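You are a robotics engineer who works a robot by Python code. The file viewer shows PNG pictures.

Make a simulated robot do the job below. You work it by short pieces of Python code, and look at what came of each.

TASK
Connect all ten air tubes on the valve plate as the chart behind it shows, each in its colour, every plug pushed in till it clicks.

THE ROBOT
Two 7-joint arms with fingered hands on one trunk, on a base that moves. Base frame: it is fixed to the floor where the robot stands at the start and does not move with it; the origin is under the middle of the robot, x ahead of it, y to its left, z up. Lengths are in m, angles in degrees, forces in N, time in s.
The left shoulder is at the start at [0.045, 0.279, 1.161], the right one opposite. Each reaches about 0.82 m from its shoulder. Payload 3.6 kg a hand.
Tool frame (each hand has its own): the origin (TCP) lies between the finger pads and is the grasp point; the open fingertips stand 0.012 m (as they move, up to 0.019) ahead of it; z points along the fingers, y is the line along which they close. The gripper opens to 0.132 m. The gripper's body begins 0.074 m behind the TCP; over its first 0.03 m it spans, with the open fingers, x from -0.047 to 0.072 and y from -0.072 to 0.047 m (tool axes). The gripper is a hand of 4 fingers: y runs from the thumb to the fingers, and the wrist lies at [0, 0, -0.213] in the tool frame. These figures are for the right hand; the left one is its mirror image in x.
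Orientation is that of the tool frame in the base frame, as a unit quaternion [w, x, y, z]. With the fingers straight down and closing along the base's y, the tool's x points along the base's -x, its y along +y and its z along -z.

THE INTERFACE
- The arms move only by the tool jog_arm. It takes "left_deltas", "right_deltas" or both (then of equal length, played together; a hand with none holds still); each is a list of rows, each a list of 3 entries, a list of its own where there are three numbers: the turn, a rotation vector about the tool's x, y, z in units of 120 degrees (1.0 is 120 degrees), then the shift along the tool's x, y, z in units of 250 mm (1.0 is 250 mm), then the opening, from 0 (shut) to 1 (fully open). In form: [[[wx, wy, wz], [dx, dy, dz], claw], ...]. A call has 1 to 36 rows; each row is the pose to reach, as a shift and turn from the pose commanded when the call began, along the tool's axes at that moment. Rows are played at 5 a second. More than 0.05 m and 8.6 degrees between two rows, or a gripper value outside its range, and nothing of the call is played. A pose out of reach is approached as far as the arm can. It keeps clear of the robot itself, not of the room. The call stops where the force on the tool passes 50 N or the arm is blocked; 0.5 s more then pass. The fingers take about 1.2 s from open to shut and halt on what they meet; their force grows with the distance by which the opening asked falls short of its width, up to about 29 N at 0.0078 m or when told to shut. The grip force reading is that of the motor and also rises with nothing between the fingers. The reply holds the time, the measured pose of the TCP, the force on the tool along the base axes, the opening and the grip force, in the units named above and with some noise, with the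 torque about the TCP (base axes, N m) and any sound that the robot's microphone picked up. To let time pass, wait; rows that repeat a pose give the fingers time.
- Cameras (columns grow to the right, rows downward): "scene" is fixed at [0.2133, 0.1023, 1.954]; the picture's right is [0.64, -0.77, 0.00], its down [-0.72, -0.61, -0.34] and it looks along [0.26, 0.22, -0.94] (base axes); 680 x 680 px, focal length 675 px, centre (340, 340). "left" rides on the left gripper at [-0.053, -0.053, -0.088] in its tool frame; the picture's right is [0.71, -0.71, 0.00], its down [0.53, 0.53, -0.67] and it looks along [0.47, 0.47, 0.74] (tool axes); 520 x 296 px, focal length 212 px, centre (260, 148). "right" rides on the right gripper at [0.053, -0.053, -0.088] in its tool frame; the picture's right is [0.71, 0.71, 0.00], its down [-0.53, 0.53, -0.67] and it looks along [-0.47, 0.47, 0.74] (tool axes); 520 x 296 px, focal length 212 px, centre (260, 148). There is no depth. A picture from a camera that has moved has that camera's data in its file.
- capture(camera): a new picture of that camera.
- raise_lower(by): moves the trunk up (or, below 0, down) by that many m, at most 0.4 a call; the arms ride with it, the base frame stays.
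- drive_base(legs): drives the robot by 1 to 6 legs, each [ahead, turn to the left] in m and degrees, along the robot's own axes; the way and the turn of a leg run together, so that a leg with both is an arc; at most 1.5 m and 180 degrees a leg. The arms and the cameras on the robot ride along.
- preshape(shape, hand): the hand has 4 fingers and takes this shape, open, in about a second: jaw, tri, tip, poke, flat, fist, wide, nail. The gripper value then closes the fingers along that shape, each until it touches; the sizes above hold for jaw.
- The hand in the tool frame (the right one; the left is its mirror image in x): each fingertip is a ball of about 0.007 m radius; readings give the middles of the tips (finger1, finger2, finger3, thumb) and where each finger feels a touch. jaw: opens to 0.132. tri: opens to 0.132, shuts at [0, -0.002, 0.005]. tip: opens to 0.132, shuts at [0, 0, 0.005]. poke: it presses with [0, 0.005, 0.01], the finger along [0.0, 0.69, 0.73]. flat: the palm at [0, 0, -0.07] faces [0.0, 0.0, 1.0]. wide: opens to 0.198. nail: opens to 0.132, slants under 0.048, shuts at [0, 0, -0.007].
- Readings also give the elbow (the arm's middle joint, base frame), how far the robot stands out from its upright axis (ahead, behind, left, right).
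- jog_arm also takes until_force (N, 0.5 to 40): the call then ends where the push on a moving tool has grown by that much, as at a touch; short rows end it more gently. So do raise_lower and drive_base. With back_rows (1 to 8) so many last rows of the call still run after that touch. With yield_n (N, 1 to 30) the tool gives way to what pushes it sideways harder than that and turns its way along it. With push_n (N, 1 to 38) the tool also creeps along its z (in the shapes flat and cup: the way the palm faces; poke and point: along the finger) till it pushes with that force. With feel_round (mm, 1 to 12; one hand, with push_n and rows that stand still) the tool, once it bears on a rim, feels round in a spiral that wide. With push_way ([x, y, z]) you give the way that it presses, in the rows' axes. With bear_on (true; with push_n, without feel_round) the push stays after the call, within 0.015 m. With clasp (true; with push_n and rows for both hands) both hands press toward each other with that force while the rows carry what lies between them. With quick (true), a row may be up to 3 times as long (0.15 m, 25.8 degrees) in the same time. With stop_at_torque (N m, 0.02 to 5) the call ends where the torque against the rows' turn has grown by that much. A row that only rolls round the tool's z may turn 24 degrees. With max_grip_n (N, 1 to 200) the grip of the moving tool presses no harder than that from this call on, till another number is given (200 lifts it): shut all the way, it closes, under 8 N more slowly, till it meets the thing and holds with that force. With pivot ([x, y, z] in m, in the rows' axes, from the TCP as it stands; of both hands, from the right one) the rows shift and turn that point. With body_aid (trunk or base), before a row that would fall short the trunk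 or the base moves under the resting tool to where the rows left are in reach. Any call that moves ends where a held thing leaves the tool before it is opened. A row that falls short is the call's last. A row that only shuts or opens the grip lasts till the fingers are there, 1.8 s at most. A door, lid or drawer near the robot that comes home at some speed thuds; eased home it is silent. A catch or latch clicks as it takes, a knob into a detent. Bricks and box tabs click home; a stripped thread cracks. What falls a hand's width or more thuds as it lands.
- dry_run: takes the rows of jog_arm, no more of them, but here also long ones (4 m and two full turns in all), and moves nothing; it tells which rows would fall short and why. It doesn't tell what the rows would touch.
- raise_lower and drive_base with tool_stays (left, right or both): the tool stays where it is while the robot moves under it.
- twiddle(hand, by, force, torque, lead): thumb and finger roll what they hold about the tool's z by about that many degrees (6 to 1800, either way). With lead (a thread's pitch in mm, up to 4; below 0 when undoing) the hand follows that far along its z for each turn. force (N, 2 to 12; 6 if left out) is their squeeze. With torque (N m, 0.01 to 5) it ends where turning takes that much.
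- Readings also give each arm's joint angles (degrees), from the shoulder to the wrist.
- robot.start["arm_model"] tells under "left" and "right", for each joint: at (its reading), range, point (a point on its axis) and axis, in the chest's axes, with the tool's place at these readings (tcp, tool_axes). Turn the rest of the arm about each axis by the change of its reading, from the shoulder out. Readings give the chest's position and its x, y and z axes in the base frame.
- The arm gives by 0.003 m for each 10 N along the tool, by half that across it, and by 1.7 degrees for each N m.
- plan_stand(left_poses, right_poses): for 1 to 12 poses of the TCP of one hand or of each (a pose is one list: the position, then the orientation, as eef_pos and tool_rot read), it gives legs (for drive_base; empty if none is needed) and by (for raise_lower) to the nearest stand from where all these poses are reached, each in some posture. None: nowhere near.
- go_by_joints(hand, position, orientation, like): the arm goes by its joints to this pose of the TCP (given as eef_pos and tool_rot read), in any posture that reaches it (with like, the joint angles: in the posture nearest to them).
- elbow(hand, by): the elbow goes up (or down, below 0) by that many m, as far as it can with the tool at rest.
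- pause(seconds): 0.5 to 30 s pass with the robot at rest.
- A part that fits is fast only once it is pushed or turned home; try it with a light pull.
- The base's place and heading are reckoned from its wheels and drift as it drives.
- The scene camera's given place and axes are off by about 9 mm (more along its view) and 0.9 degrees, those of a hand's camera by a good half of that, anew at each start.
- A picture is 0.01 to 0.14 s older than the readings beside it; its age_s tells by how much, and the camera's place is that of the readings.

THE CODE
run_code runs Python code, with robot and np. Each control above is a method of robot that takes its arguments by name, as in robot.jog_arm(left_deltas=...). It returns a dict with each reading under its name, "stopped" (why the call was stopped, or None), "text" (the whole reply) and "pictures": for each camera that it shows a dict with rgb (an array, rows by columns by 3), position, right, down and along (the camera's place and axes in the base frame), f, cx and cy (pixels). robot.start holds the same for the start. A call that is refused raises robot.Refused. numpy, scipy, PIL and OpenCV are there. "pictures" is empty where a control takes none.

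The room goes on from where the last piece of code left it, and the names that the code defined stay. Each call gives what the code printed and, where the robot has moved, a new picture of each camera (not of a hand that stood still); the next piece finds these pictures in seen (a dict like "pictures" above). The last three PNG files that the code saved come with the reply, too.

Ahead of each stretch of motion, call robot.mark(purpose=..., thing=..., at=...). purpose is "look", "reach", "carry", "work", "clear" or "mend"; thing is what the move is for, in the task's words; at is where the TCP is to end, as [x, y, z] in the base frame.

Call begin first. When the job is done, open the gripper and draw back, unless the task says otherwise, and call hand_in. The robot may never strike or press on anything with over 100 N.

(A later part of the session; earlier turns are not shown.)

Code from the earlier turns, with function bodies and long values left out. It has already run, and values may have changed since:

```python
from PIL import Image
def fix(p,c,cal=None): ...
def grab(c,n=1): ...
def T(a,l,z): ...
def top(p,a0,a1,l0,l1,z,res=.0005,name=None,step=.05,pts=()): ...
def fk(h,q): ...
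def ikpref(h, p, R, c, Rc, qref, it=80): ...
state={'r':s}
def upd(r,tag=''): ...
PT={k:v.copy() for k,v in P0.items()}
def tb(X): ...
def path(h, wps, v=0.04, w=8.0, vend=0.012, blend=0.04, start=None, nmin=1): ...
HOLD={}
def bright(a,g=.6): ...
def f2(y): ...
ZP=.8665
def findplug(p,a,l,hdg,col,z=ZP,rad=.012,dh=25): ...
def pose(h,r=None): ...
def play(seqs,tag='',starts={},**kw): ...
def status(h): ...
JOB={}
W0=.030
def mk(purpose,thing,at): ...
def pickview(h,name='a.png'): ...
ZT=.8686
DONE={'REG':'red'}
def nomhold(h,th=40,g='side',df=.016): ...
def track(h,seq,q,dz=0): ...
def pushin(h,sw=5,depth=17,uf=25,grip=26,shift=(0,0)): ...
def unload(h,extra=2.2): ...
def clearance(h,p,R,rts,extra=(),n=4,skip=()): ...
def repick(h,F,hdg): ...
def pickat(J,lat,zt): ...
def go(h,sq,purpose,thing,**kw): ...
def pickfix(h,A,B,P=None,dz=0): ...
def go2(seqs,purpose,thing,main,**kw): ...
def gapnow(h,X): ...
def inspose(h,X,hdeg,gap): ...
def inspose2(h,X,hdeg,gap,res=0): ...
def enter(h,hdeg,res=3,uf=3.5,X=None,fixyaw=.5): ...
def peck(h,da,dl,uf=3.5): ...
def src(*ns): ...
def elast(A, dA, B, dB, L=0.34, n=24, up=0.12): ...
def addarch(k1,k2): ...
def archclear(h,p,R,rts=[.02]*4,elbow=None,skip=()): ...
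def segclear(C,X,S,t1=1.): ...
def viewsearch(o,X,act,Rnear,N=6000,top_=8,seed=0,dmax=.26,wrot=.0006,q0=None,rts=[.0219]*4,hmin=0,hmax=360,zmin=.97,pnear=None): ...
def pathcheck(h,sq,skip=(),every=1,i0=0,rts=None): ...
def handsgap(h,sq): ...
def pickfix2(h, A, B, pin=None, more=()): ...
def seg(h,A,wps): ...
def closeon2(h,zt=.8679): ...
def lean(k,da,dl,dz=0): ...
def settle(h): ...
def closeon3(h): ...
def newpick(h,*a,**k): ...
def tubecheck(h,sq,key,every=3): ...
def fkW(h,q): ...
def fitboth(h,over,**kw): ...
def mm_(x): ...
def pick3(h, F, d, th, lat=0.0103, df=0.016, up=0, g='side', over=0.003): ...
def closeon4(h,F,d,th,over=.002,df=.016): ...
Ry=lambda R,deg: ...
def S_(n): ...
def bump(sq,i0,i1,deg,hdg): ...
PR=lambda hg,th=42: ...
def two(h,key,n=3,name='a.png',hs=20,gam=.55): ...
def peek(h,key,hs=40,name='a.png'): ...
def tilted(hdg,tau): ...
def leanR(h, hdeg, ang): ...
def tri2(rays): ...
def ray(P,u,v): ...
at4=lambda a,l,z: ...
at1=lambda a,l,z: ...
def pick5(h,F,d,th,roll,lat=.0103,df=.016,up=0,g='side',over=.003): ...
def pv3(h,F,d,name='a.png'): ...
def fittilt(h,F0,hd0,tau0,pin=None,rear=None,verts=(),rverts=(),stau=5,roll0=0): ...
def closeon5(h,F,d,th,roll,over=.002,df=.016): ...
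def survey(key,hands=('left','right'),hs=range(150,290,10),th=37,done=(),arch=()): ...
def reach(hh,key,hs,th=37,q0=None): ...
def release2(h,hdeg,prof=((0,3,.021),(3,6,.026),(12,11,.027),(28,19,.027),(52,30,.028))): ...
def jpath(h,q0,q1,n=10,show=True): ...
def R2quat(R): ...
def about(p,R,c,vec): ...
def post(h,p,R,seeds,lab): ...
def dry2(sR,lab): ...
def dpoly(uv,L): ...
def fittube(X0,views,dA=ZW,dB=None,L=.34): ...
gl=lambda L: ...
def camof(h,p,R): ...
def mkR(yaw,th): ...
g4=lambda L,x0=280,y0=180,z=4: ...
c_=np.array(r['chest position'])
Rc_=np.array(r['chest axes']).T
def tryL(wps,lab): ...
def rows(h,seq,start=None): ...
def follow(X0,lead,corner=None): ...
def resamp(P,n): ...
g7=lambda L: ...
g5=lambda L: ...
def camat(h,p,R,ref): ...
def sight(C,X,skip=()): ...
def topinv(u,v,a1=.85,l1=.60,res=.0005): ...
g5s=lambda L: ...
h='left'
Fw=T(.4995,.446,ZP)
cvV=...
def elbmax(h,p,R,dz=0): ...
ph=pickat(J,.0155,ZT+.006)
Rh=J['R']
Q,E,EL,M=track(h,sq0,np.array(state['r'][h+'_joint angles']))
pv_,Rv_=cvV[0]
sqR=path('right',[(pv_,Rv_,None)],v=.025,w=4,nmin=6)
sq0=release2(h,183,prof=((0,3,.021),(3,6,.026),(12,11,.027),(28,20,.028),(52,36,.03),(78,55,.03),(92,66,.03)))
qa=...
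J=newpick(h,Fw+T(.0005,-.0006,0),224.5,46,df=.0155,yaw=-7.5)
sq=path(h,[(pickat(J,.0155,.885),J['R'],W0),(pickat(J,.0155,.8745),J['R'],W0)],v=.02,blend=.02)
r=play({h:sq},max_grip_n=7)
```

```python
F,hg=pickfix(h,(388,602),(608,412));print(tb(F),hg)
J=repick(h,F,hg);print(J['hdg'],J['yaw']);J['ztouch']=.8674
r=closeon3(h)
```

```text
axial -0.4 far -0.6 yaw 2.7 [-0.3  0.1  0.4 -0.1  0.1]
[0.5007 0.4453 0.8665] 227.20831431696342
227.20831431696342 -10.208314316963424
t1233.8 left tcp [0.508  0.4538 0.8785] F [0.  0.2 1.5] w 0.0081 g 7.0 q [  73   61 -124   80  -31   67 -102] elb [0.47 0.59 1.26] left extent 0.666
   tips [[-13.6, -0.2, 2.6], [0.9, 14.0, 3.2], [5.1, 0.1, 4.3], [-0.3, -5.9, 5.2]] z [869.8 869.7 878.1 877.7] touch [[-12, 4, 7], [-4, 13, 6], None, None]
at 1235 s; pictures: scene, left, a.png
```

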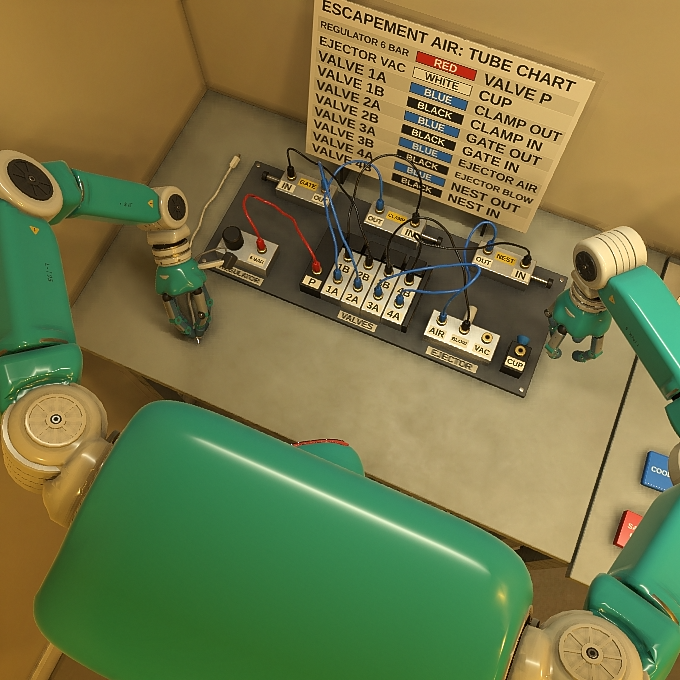

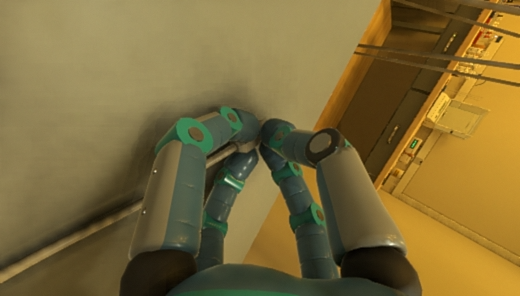

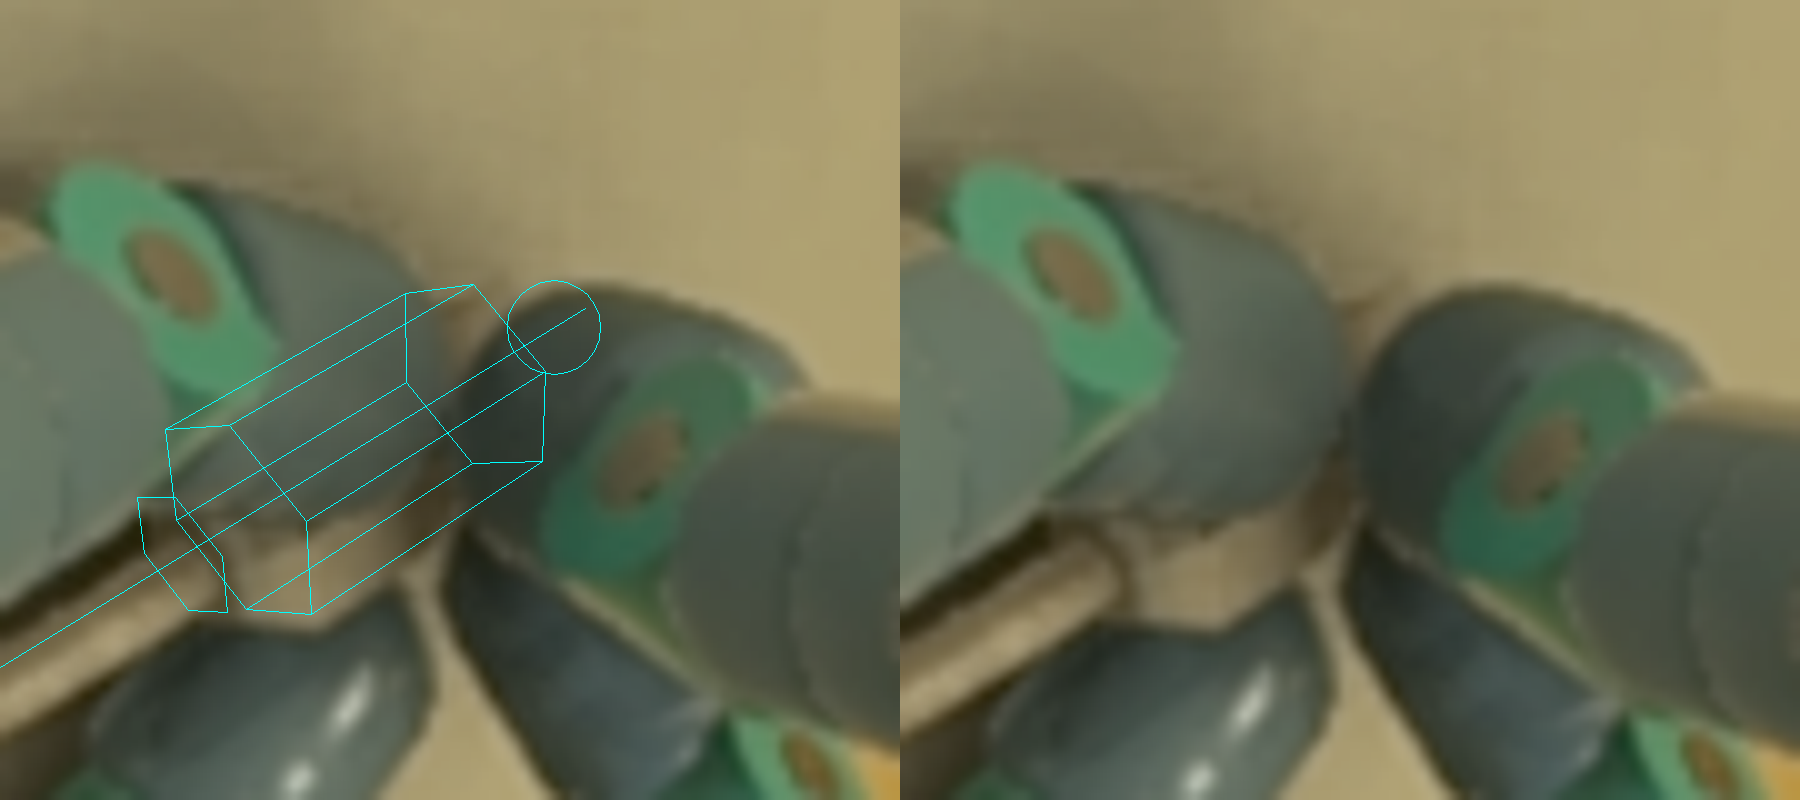

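```python
HOLD[h]=nomhold(h,41);HOLD[h]['x'][4]=0
sq1=path(h,[(T(.503,.435,.889),PR(216,45),0),(T(.478,.30,.897),PR(222,43),0),(T(.45,.10,.902),PR(238,38),0),(T(.465,-.09,.91),PR(244,34),0)],v=.035,w=7,blend=.05,vend=.02)
Q,E,EL,M=track(h,sq1,np.array(state['r'][h+'_joint angles']))
for i in range(0,len(sq1),2):print(i,tb(sq1[i][0]).round(3),Q[i].round(),E[i].round(4),EL[i].round(3),elbmax(h,*sq1[i][:2])[0][1:] if i<9 else '')
pathcheck(h,sq1,i0=2);handsgap(h,sq1)
print(robot.dry_run(left_deltas=rows('left',sq1))['text'][:200])
X0=resamp([(.508,.454),(.55,.495),(.60,.535),(.68,.555),(.76,.555),(.857,.55)],8)
print(follow(X0,resamp([tb(s[0])[:2] for s in sq1],200)).round(3)[-2:])
```

```text
0 [0.503 0.432 0.887] [  75.   62. -123.   86.  -33.   64.  -98.] 0.0 [0.468 0.591 1.271] [(-123, 0.59), (-111, 0.606), (-97, 0.619), (-83, 0.626)]
2 [0.49  0.365 0.893] [  77.   60. -121.   96.  -35.   54.  -86.] 0.0 [0.478 0.579 1.277] [(-122, 0.578), (-110, 0.597), (-97, 0.61), (-83, 0.619)]
4 [0.478 0.296 0.897] [  79.   55. -120.  104.  -38.   43.  -74.] 0.0 [0.496 0.557 1.275] [(-121, 0.556), (-109, 0.576), (-96, 0.592), (-83, 0.602)]
6 [0.468 0.227 0.899] [  81.   48. -119.  109.  -42.   32.  -57.] 0.0 [0.517 0.522 1.271] [(-119, 0.524), (-108, 0.546), (-96, 0.564), (-84, 0.574)]
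8 [0.458 0.158 0.901] [  85.   38. -120.  111.  -50.   20.  -37.] 0.0 [0.54  0.468 1.272] [(-117, 0.475), (-107, 0.503), (-95, 0.523), (-84, 0.534)]
10 [0.451 0.088 0.903] [  91.   24. -122.  109.  -55.   10.  -17.] 0.0 [0.555 0.389 1.286] 
12 [0.456 0.018 0.905] [  95.   13. -120.  101.  -54.   10.   -6.] 0.0 [0.551 0.322 1.29 ] 
14 [ 0.462 -0.048  0.908] [  97.    3. -116.   90.  -52.   14.   -0.] 0.0 [0.537 0.268 1.283] 
16 [ 0.465 -0.09   0.91 ] [  97.   -3. -113.   81.  -52.   18.    2.] 0.0 [0.524 0.238 1.273] 
left 17 rows; err 0.0000 margin 19 elbow l 0.24..0.59 [(16.0, 'table', 'f1.0.0', 2), (45, 'REG-P', 'palm', 2), (63.8, 'knob', 'palm', 2), (68.8, 'valve', 'cam', 2), (86.2, 'P', 'cam', 4), (87, 'A1-CO', 'cam', 4)]
other hand 0.082
every row is in reach
left fingertips at the last pose, as now bent (base frame): [[0.481, 0.055, 0.903], [0.461, 0.059, 0.903], [0.466, 0.045, 0.909], [0.473, 0.044, 0.909]]
[[0.477 0.235]
 [0.49  0.288]]
at 1237 s; pictures: scene
```

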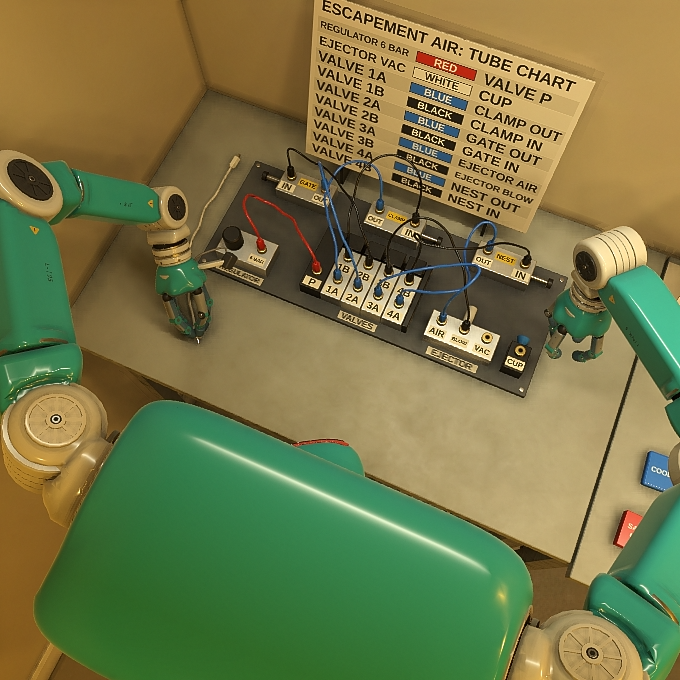

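```python
sq1=path(h,[(T(.503,.435,.889),PR(216,45),0),(T(.478,.30,.897),PR(216,43),0),(T(.45,.10,.902),PR(222,38),0),(T(.465,-.085,.91),PR(234,32),0)],v=.033,w=7,blend=.05,vend=.02)
Q,E,EL,M=track(h,sq1,np.array(state['r'][h+'_joint angles']));print(Q[:,5].round(),Q[:,1].round())
r=go(h,sq1,'carry','white tube, plug to EJECTOR VAC',max_grip_n=9)
sc=fix(grab('scene',2),'scene')
im=top(dict(sc,rgb=bright(np.asarray(sc['rgb']),.8)),.40,.95,-.2,.64,ZP,res=.0007,name='a.png')
```

```text
[64. 60. 56. 52. 49. 45. 41. 38. 35. 32. 30. 29. 28. 27. 28. 28. 30. 31.] [62. 61. 59. 57. 54. 50. 47. 42. 38. 33. 28. 23. 18. 14.  9.  4. -0. -3.]
rows 18 err 0.0 margins [ 78.  20.  24.  38. 110.  51.  74.] elbow l 0.246 0.591
t1244.5 left tcp [ 0.4656 -0.0843  0.912 ] F [ 0.5  0.5 -0.2] w 0.0084 g 9.2 q [ 77   0 -91  77 -81  47   1] elb [0.52 0.28 1.19] left extent 0.452
   tips [[-13.6, -0.2, 2.6], [0.9, 14.0, 3.2], [5.1, 0.1, 4.3], [-0.3, -5.9, 5.2]] z [904.7 904.4 910.3 909.7] touch [[-12, 4, 8], [-4, 12, 6], None, None]
at 1245 s; pictures: scene, left, a.png
```

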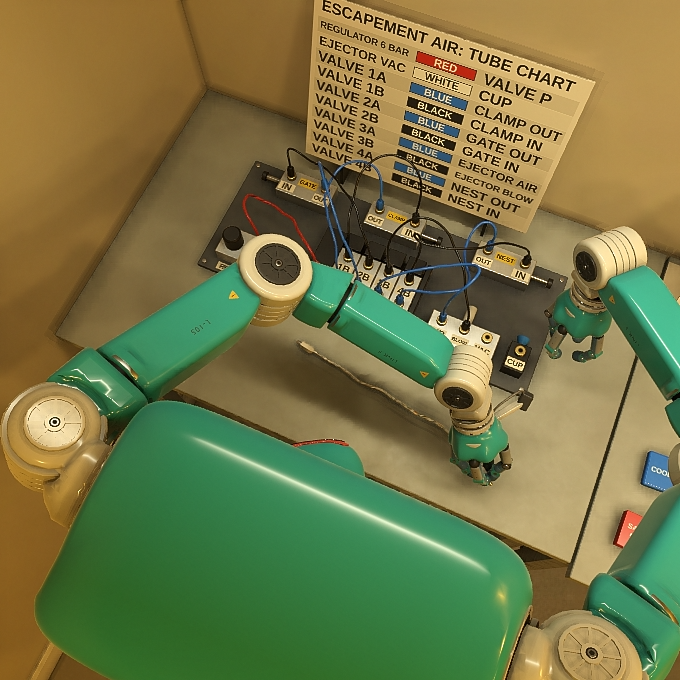

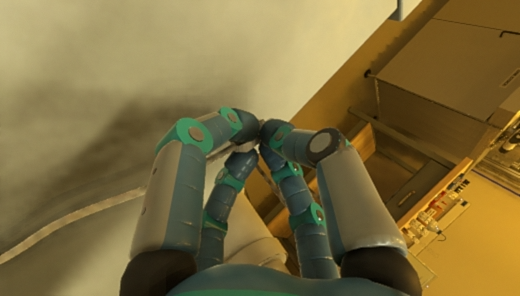

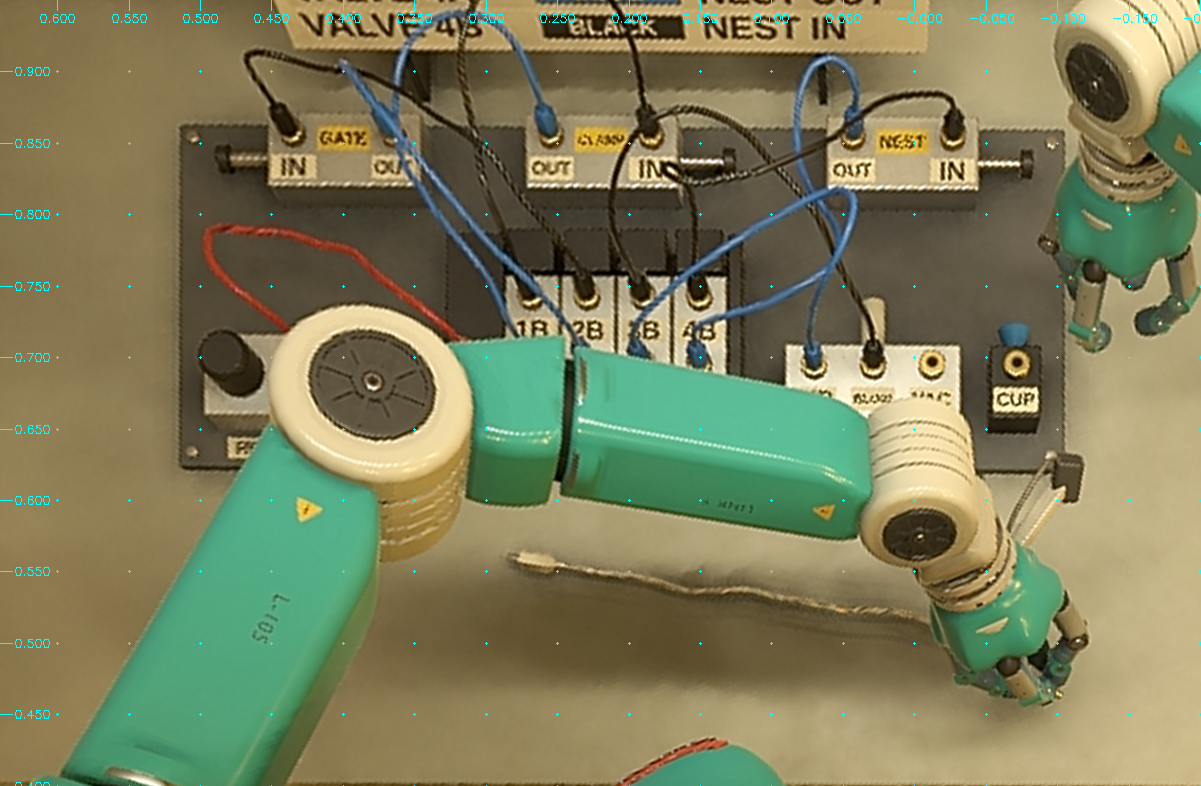

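```python
survey('CUP',hands=('left',),hs=range(140,200,10),th=41,done=('VAC',))
survey('VAC',hands=('left',),hs=range(160,200,10),th=41)
for key,hgs in (('VAC',(172,178,184)),('CUP',(150,157,164,170))):
  for hg in hgs:
    p,R=inspose2(h,PT[key],hg,-.012,7)
    sq=path(h,[(T(.54,-.04,.97),PR(205,-10),0),(p+T(-.02,0,.03),R,0),(p,R,0)],v=.04,w=8)
    Q,E,EL,M=track(h,sq,np.array(state['r'][h+'_joint angles']))
    print(key,hg,Q[-1].round(),E.max().round(4),robot.dry_run(left_deltas=rows(h,sq))['text'][:170].split('\n')[0])
```

```text
CUP left 140:VAC 6|B3-BLOW 38  150:cup 9|B3-BLOW 47  160:cup 9|B3-BLOW 57  170:cup 9|B3-BLOW 60  180:cup 9|B3-BLOW 64  190:cup 9|B3-BLOW 68
VAC left 160:BLOW 7|B3-BLOW 7  170:BLOW 8|B3-BLOW 9  180:ejector 8|B3-BLOW 12  190:ejector 8|B3-BLOW 15
VAC 172 [  84.   -1. -102.   76. -141.   68.  -26.] 0.0 left hand would fall short: row 6, 7, 8, 9, 10, 11 (row 6: the arm would meet the robot's body; short by 0.016 m and 7.0 degrees; another posture of the arm reaches the l
VAC 178 [  83.   -4. -101.   72. -140.   72.  -24.] 0.0 left hand would fall short: row 6, 7, 8, 9, 10, 11, 12, 13, 14, 15 (row 6: the arm would meet the robot's body; short by 0.016 m and 8.0 degrees; another posture of the a
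VAC 184 [  83.   -7. -100.   67. -138.   75.  -22.] 0.0 left hand would fall short: row 6, 7, 8, 9, 10, 11, 12, 13, 14, 15 (row 6: the arm would meet the robot's body; short by 0.008 m and 4.0 degrees; another posture of the a
CUP 150 [  82.   -2. -100.   71. -144.   52.  -46.] 0.0 left hand would fall short: row 6, 7, 8, 9, 10, 11, 12, 13, 14, 15, 16, 17, 18 (row 6: the arm would meet the robot's body; short by 0.015 m and 7.0 degrees; another post
CUP 157 [  82.   -5.  -99.   69. -143.   57.  -42.] 0.0 left hand would fall short: row 6, 7, 8, 9, 10, 11, 12, 13, 14, 15, 16, 17 (row 6: the arm would meet the robot's body; short by 0.016 m and 8.0 degrees; another posture 
CUP 164 [  82.   -8.  -98.   65. -142.   62.  -38.] 0.0 left hand would fall short: row 6, 7, 8, 9, 10, 11, 12, 13, 14, 15, 16 (row 6: the arm would meet the robot's body; short by 0.014 m and 7.0 degrees; another posture of t
CUP 170 [  82.  -11.  -98.   61. -141.   66.  -35.] 0.0 left hand would fall short: row 6, 7, 8, 9, 10, 11, 12, 13, 14, 15, 16 (row 6: the arm would meet the robot's body; short by 0.015 m and 7.0 degrees; the last pose is in
at 1249 s; pictures: scene
```

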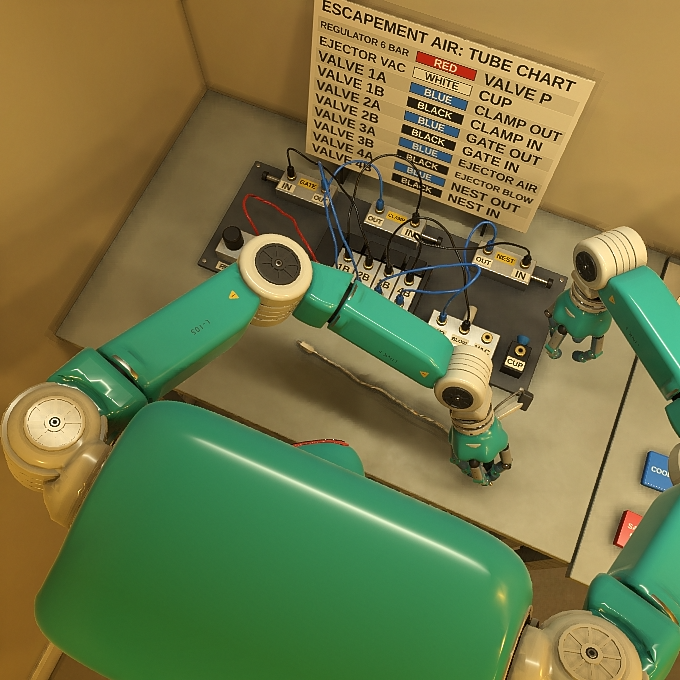

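```python
for key,hgs in (('VAC',(170,175,180)),('CUP',(146,152,158))):
  for hg in hgs:
    p,R=inspose2(h,PT[key],hg,-.012,8)
    sq=path(h,[(T(.52,-.02,.945),PR(205,10),0),(T(.60,0,.965),PR(hg+5,-28),0),(p+T(-.012,.003,.03),R,0),(p,R,0)],v=.04,w=8)
    Q,E,EL,M=track(h,sq,np.array(state['r'][h+'_joint angles']))
    print(key,hg,len(sq),Q[-1].round(),'min q2',Q[:,1].min().round(),robot.dry_run(left_deltas=rows(h,sq))['text'][:170].split('\n')[0])
```

```text
VAC 170 16 [  85.   -1. -103.   77. -140.   66.  -28.] min q2 -1.0 every row is in reach
VAC 175 15 [  85.   -3. -102.   74. -138.   69.  -26.] min q2 -3.0 every row is in reach
VAC 180 15 [  84.   -5. -101.   70. -137.   72.  -24.] min q2 -5.0 every row is in reach
CUP 146 18 [  83.   -0. -100.   72. -142.   48.  -51.] min q2 -0.0 every row is in reach
CUP 152 18 [  83.   -3. -100.   70. -141.   53.  -46.] min q2 -3.0 every row is in reach
CUP 158 17 [  83.   -5. -100.   68. -141.   57.  -42.] min q2 -5.0 every row is in reach
at 1253 s; pictures: scene
```

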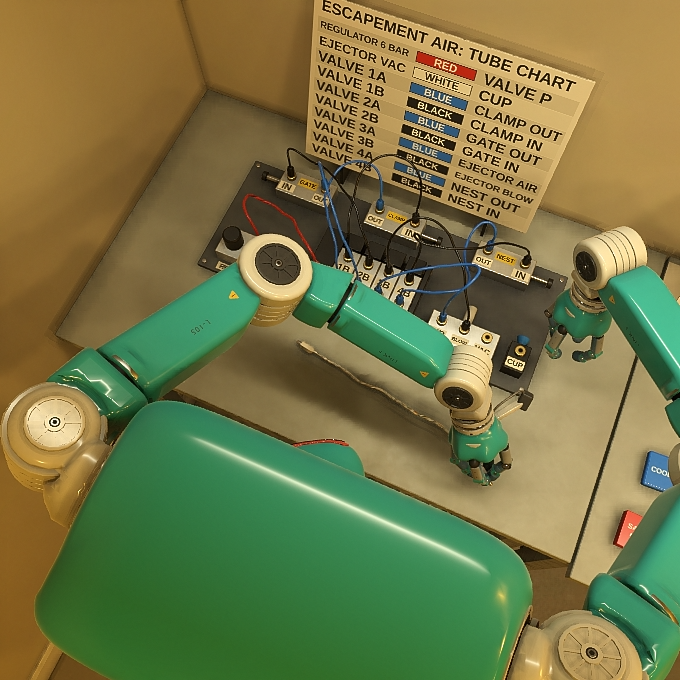

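```python
JOB[h]['thing']='white tube, plug to EJECTOR VAC'
pH,RH=inspose2(h,PT['VAC'],176,.009,4)
sqL=path(h,[(T(.52,-.02,.945),PR(205,10),0),(T(.60,.0,.968),PR(182,-28),0),(pH+T(-.012,.001,.012),RH,0),(pH,RH,0)],v=.033,w=7,blend=.045)
pathcheck(h,sqL,skip=('VAC',));g=handsgap(h,sqL)
r=go(h,sqL,'carry',JOB[h]['thing'],max_grip_n=9) if g>.02 else None
if r: two(h,'VAC',n=4,hs=28)
```

```text
left 16 rows; err 0.0000 margin 20 elbow l 0.25..0.28 [(15, 'B3-BLOW', 'f2.1.0', 15), (18.5, 'BLOW', 'f2.0.2', 15), (27.2, 'ejector', 'f4.0.0', 15), (35.6, 'cup', 'f4.1.0', 15), (40.7, 'table', 'f2.0.0', 0), (44, 'A3-AIR', 'f2.1.8', 15)]
other hand 0.040
rows 16 err 0.0 margins [ 74.  20.  44.  58.  24.  41. 151.] elbow l 0.252 0.278
t1259.7 left tcp [ 0.6662 -0.0096  0.9394] F [ 0.1 -0.3 -1.2] w 0.0083 g 9.3 q [  91   -4 -106   78 -138   71  -17] elb [0.53 0.24 1.25] left extent 0.455
   tips [[-13.6, -0.2, 2.6], [0.9, 14.0, 3.2], [5.1, 0.1, 4.3], [-0.3, -5.9, 5.2]] z [944.3 943.7 933.9 932.9] touch [[-12, 4, 8], [-4, 12, 8], None, None]
at 1262 s; pictures: scene, left, a.png
```

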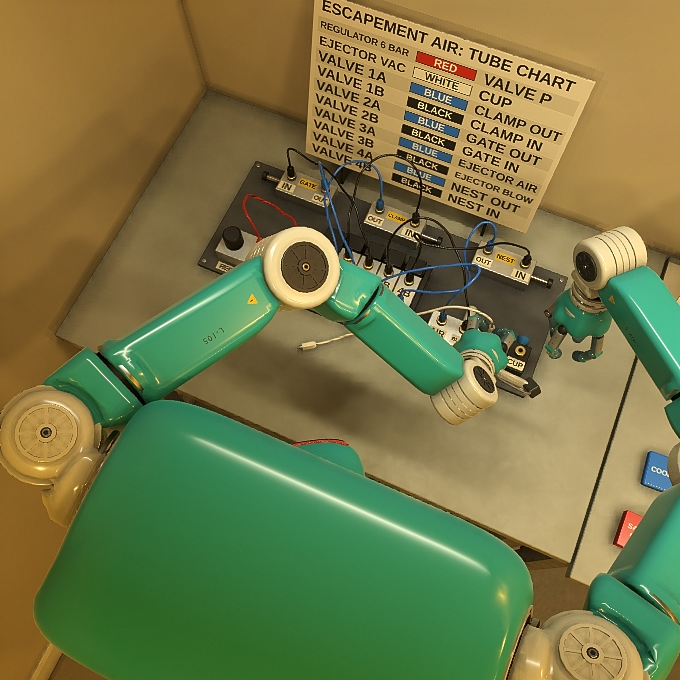

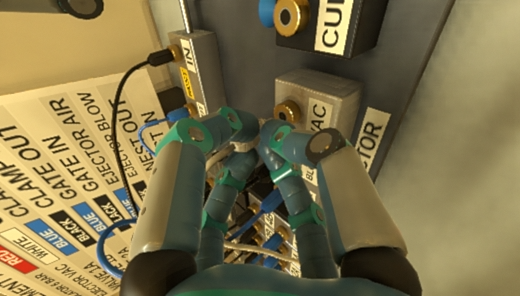

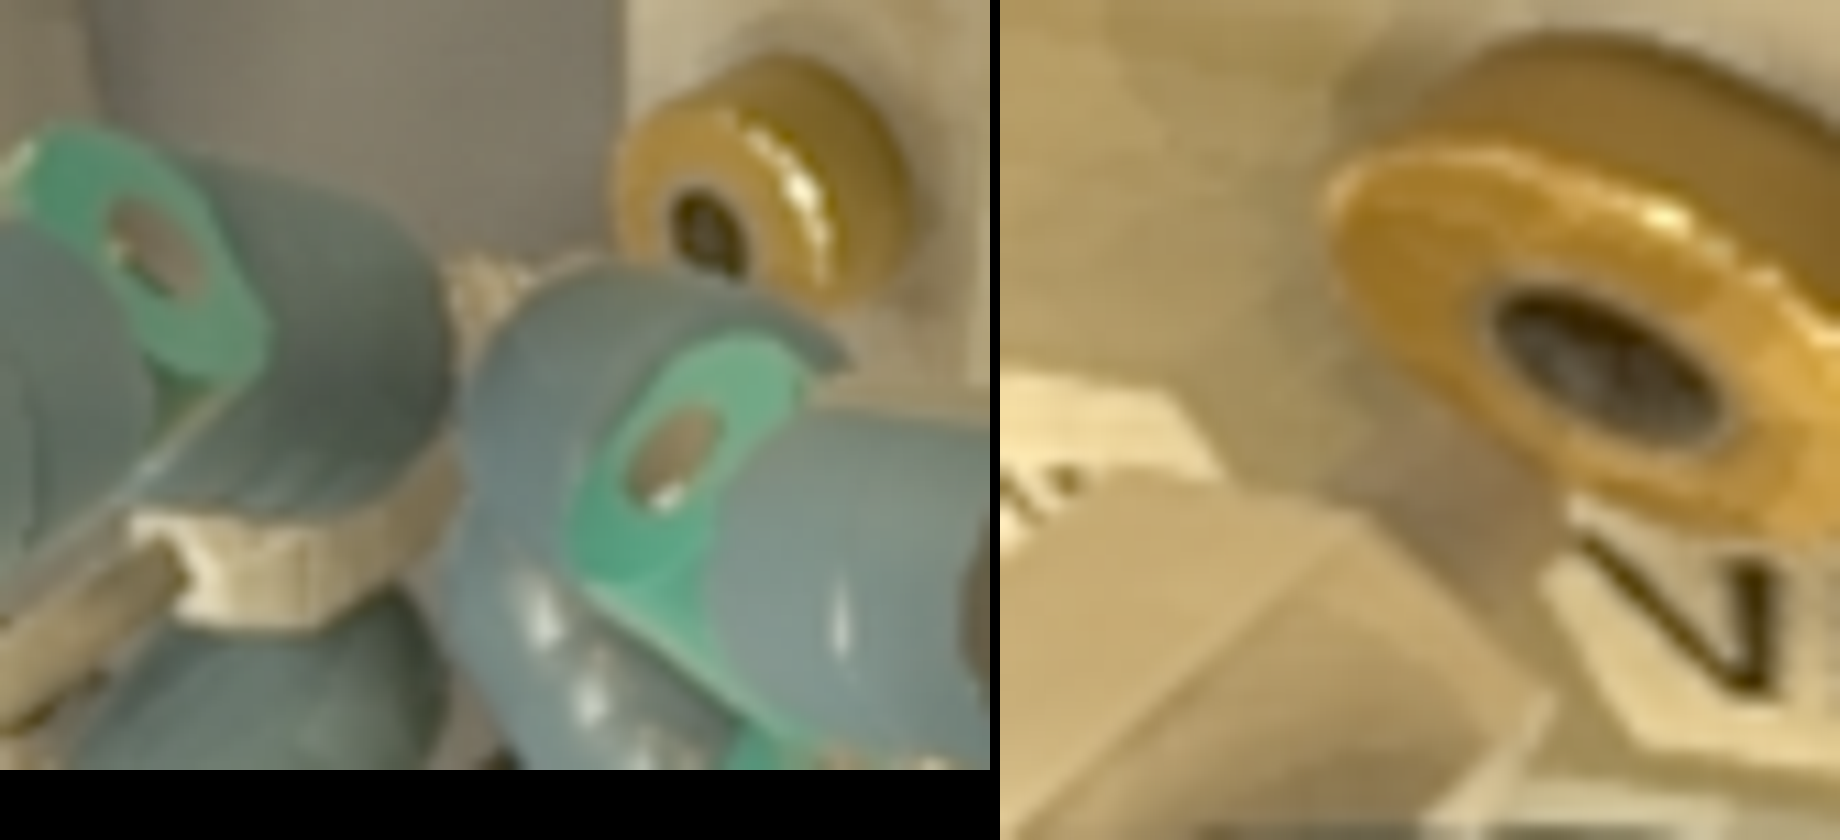

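```python
fitboth(h,[(130,470),(360,515),(552,700)],A=(314,628),edges=[(60,(370,588)),(60,(420,547))],rim=[(615,200),(635,130),(700,102),(770,142),(820,230)],foot=[(795,55),(860,95),(905,180)],hole=(710,232),ohole=(606,368),opin=(470,500),th0=45)
```

```text
theta 45.2 u -0.3 z 19.6 w -0.1 (tips 0.4) roll -10.6 yaw -4.8 | pinch 18.2 behind the face, 5.4 over the axis socket [-0.9  0.1  2. ] rms 0.62 max 1.3
pin tip - hole (mm) [ 0.9 -0.7  6.7] tilt 4.8 top leans [-0.    0.08]
theta 43.8 u 0.0 z 18.9 w -0.4 (tips 0.4) roll -2.3 yaw -4.0 | pinch 17.8 behind the face, 5.0 over the axis socket [-1.5 -0.3  2.7] rms 0.82 max 2.0
pin tip - hole (mm) [ 0.5 -0.3  6.3] tilt 4.0 top leans [0.02 0.07]
at 1262 s; pictures: a.png
```

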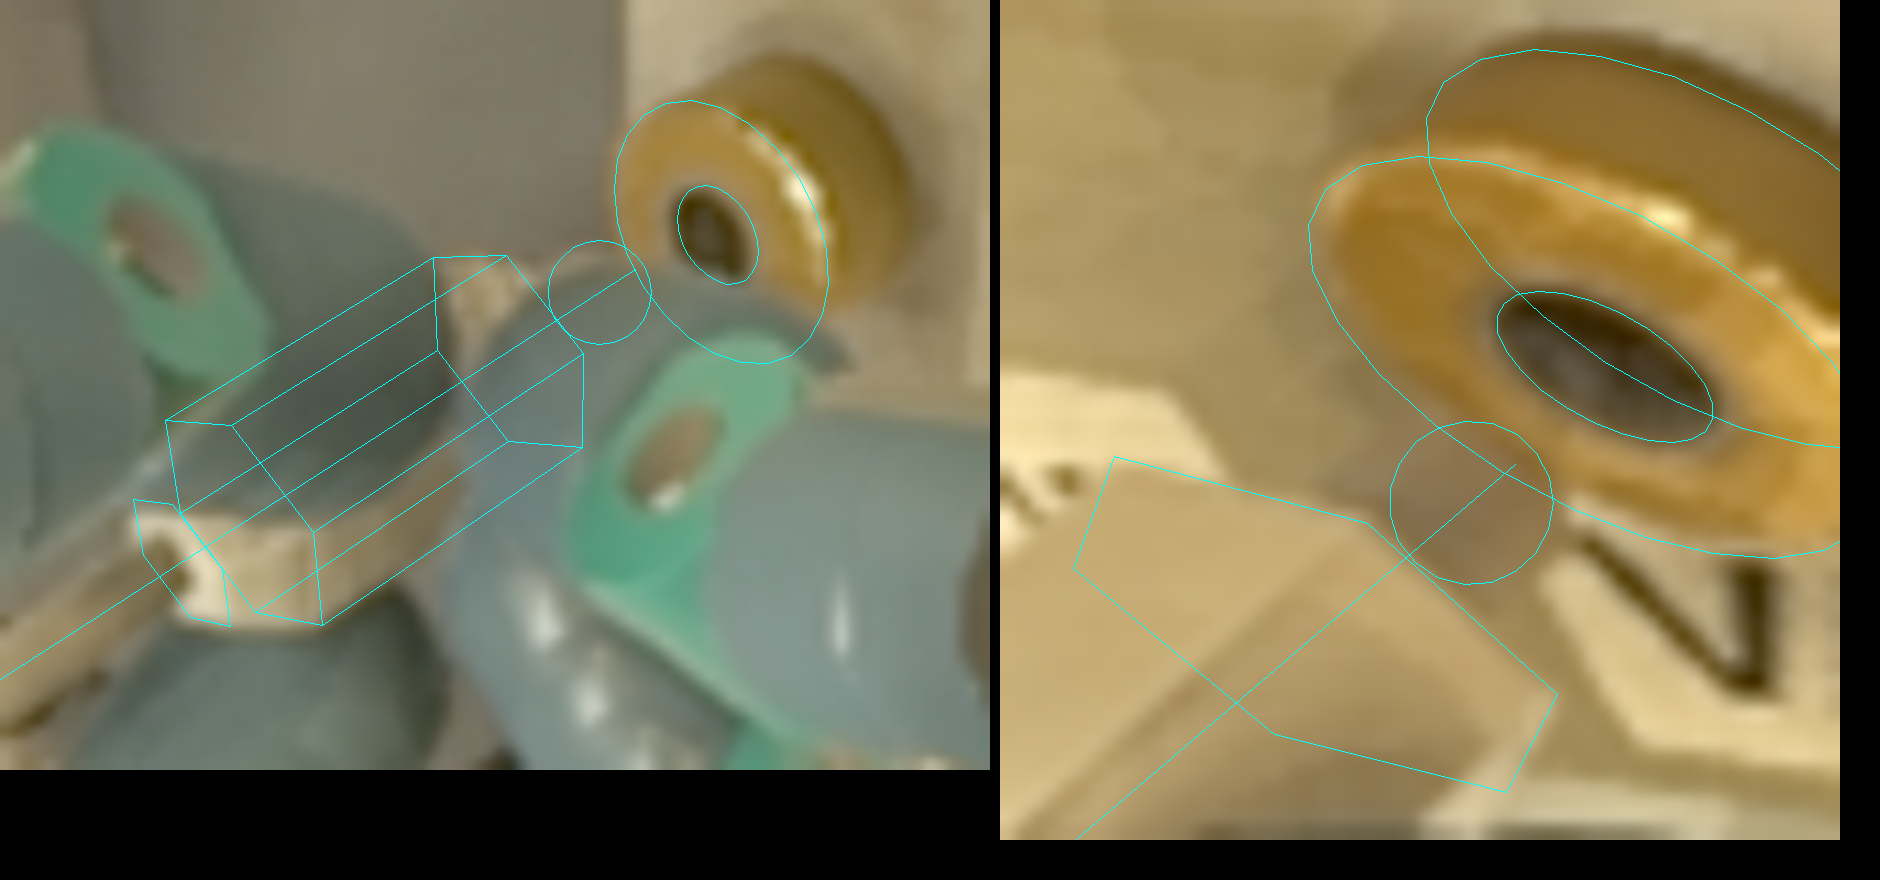

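```python
JOB[h]['thing']='white tube, plug into EJECTOR VAC'
g=enter(h,176,res=2)
two(h,'VAC',n=3,hs=32)
```

```text
>> stopped in row 7 (left hand): the force on the tool changed by as much as was asked; the commanded pose now lies on the row's line, as far along as the tool got
t1264.5 left tcp [ 0.6657 -0.0098  0.9285] F [-0.6  0.1 -2.6] w 0.0083 g 8.8 q [  90   -3 -107   77 -138   68  -21] elb [0.52 0.24 1.24] left extent 0.455
   tips [[-13.6, -0.2, 2.6], [0.9, 14.0, 3.2], [5.1, 0.1, 4.3], [-0.3, -5.9, 5.2]] z [933.  932.9 923.  921.9] touch [[-12, 4, 8], [-4, 12, 8], None, None]
pin tip - hole (mm) [-0.4 -0.7 -4.9] tilt 3.1 top leans [0.04 0.04]
at 1267 s; pictures: scene, left, a.png
```

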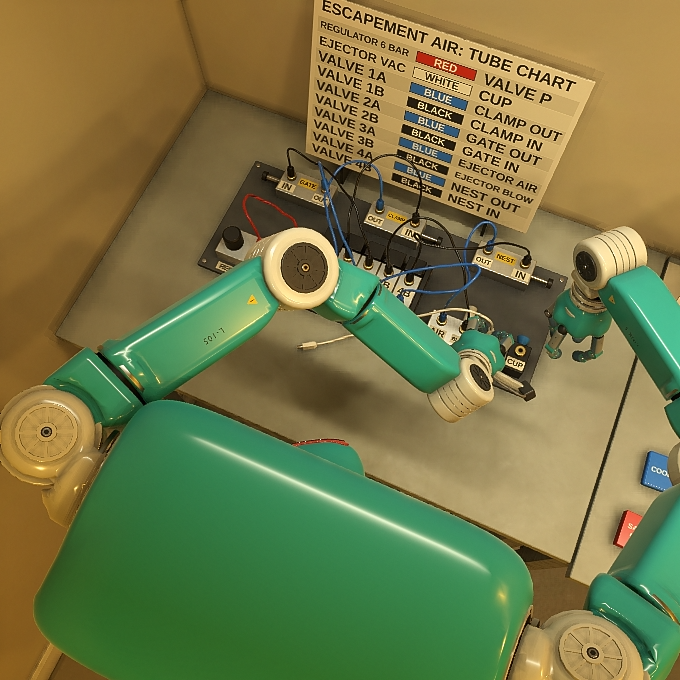

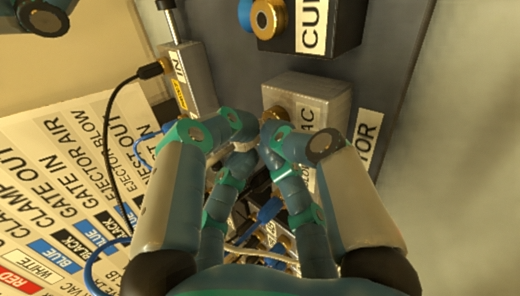

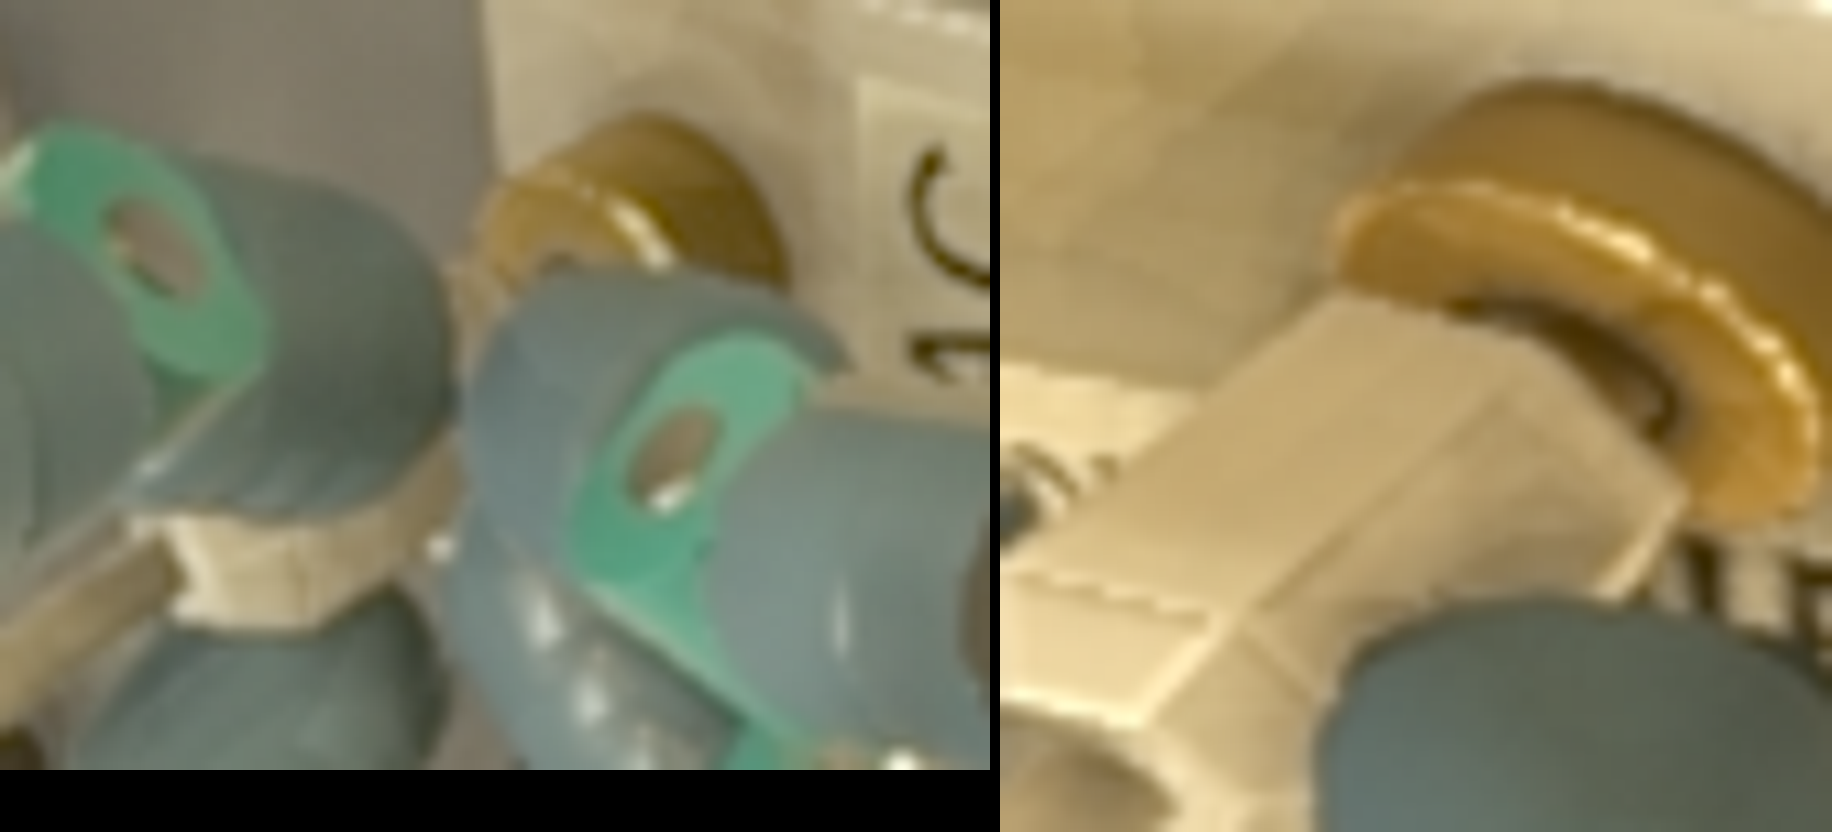

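```python
r=pushin(h,sw=3,depth=17,shift=(-.3,.4))
print(r.get('heard'))
peek(h,'VAC',40)
```

```text
>> heard snap
t1270.1 left tcp [ 0.6669 -0.0103  0.9221] F [ 0.   1.5 16.5] w 0.0084 g 26.3 q [  89   -4 -107   75 -136   66  -23] elb [0.52 0.25 1.24] left extent 0.456
   tips [[-13.0, -0.2, 2.9], [0.4, 12.8, 3.4], [5.1, 0.1, 4.3], [0.1, -2.5, 3.1]] z [925.7 925.7 916.6 918.5] touch [[-12, 4, 8], [-4, 12, 8], None, None]
pin tip - hole (mm) [ -0.1  -1.1 -11.8] tilt 4.7 top leans [0.08 0.03]
snap
at 1270 s; pictures: scene, left, a.png
```

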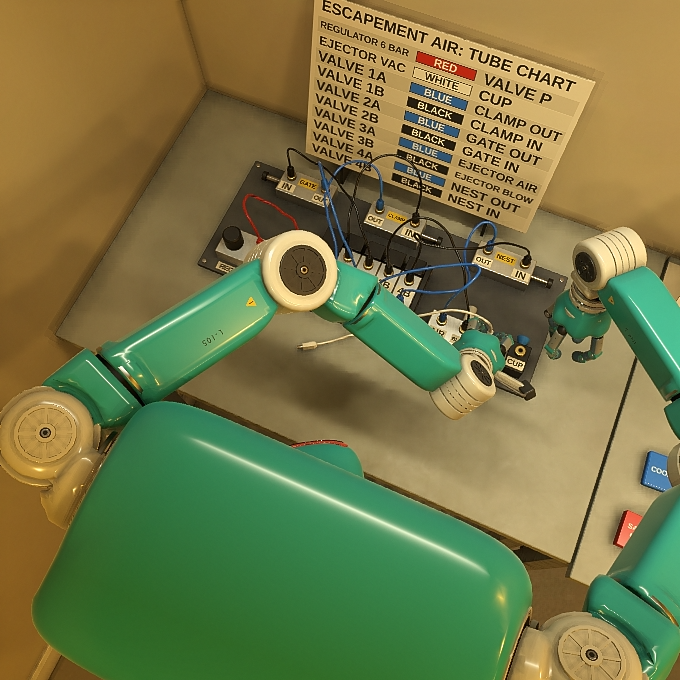

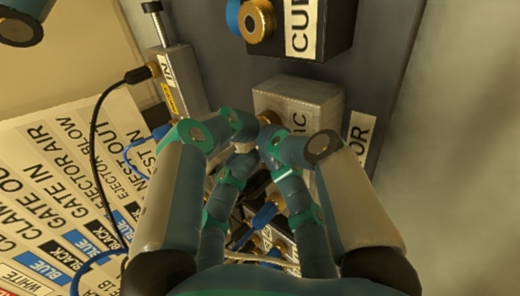

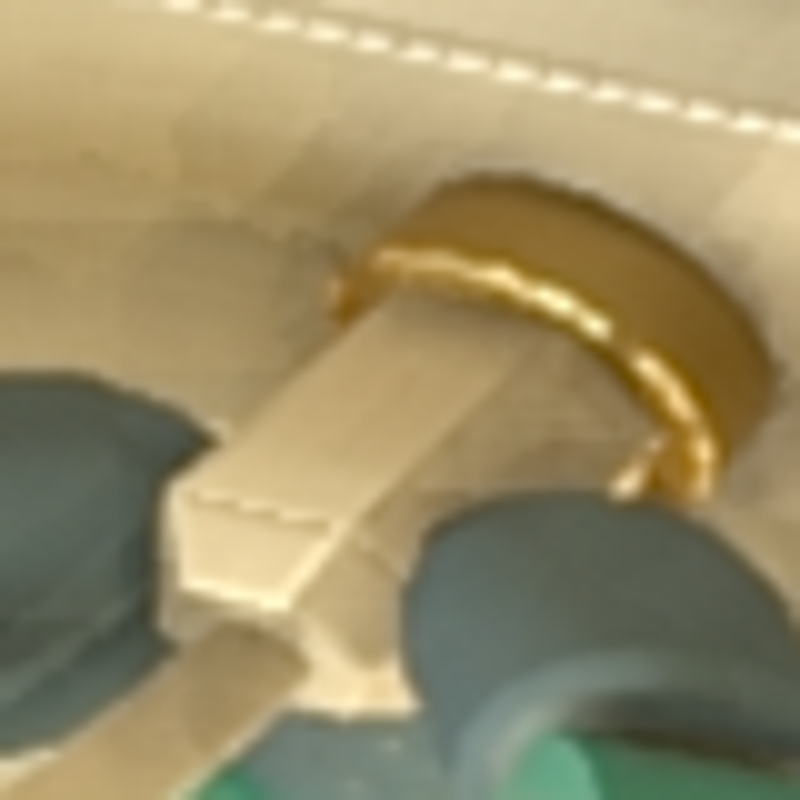

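```python
DONE['VAC']='white'
r=unload(h,extra=3.0)
sc=fix(grab('scene',4),'scene')
top(dict(sc,rgb=bright(np.asarray(sc['rgb']),.75)),.46,.80,-.10,.36,ZP,res=.0004,name='a.png')
Ft,ht,v=findplug(sc,.557,.268,120,'white');Image.fromarray(v).save('b.png')
```

```text
t1271.0 left tcp [ 0.6669 -0.0101  0.9224] F [ 3.3 -1.3  0. ] w 0.0081 g 26.6 q [  90   -3 -106   76 -135   66  -24] elb [0.53 0.25 1.24] left extent 0.455
   tips [[-13.0, -0.2, 2.9], [0.4, 12.8, 3.4], [5.1, 0.1, 4.3], [0.1, -2.5, 3.1]] z [925.9 925.8 916.9 918.8] touch [[-12, 4, 8], [-5, 12, 8], None, None]
plug face [0.5553 0.2714 0.8665] heading 125.0 fit 0.7
at 1271 s; pictures: scene, a.png, b.png
```

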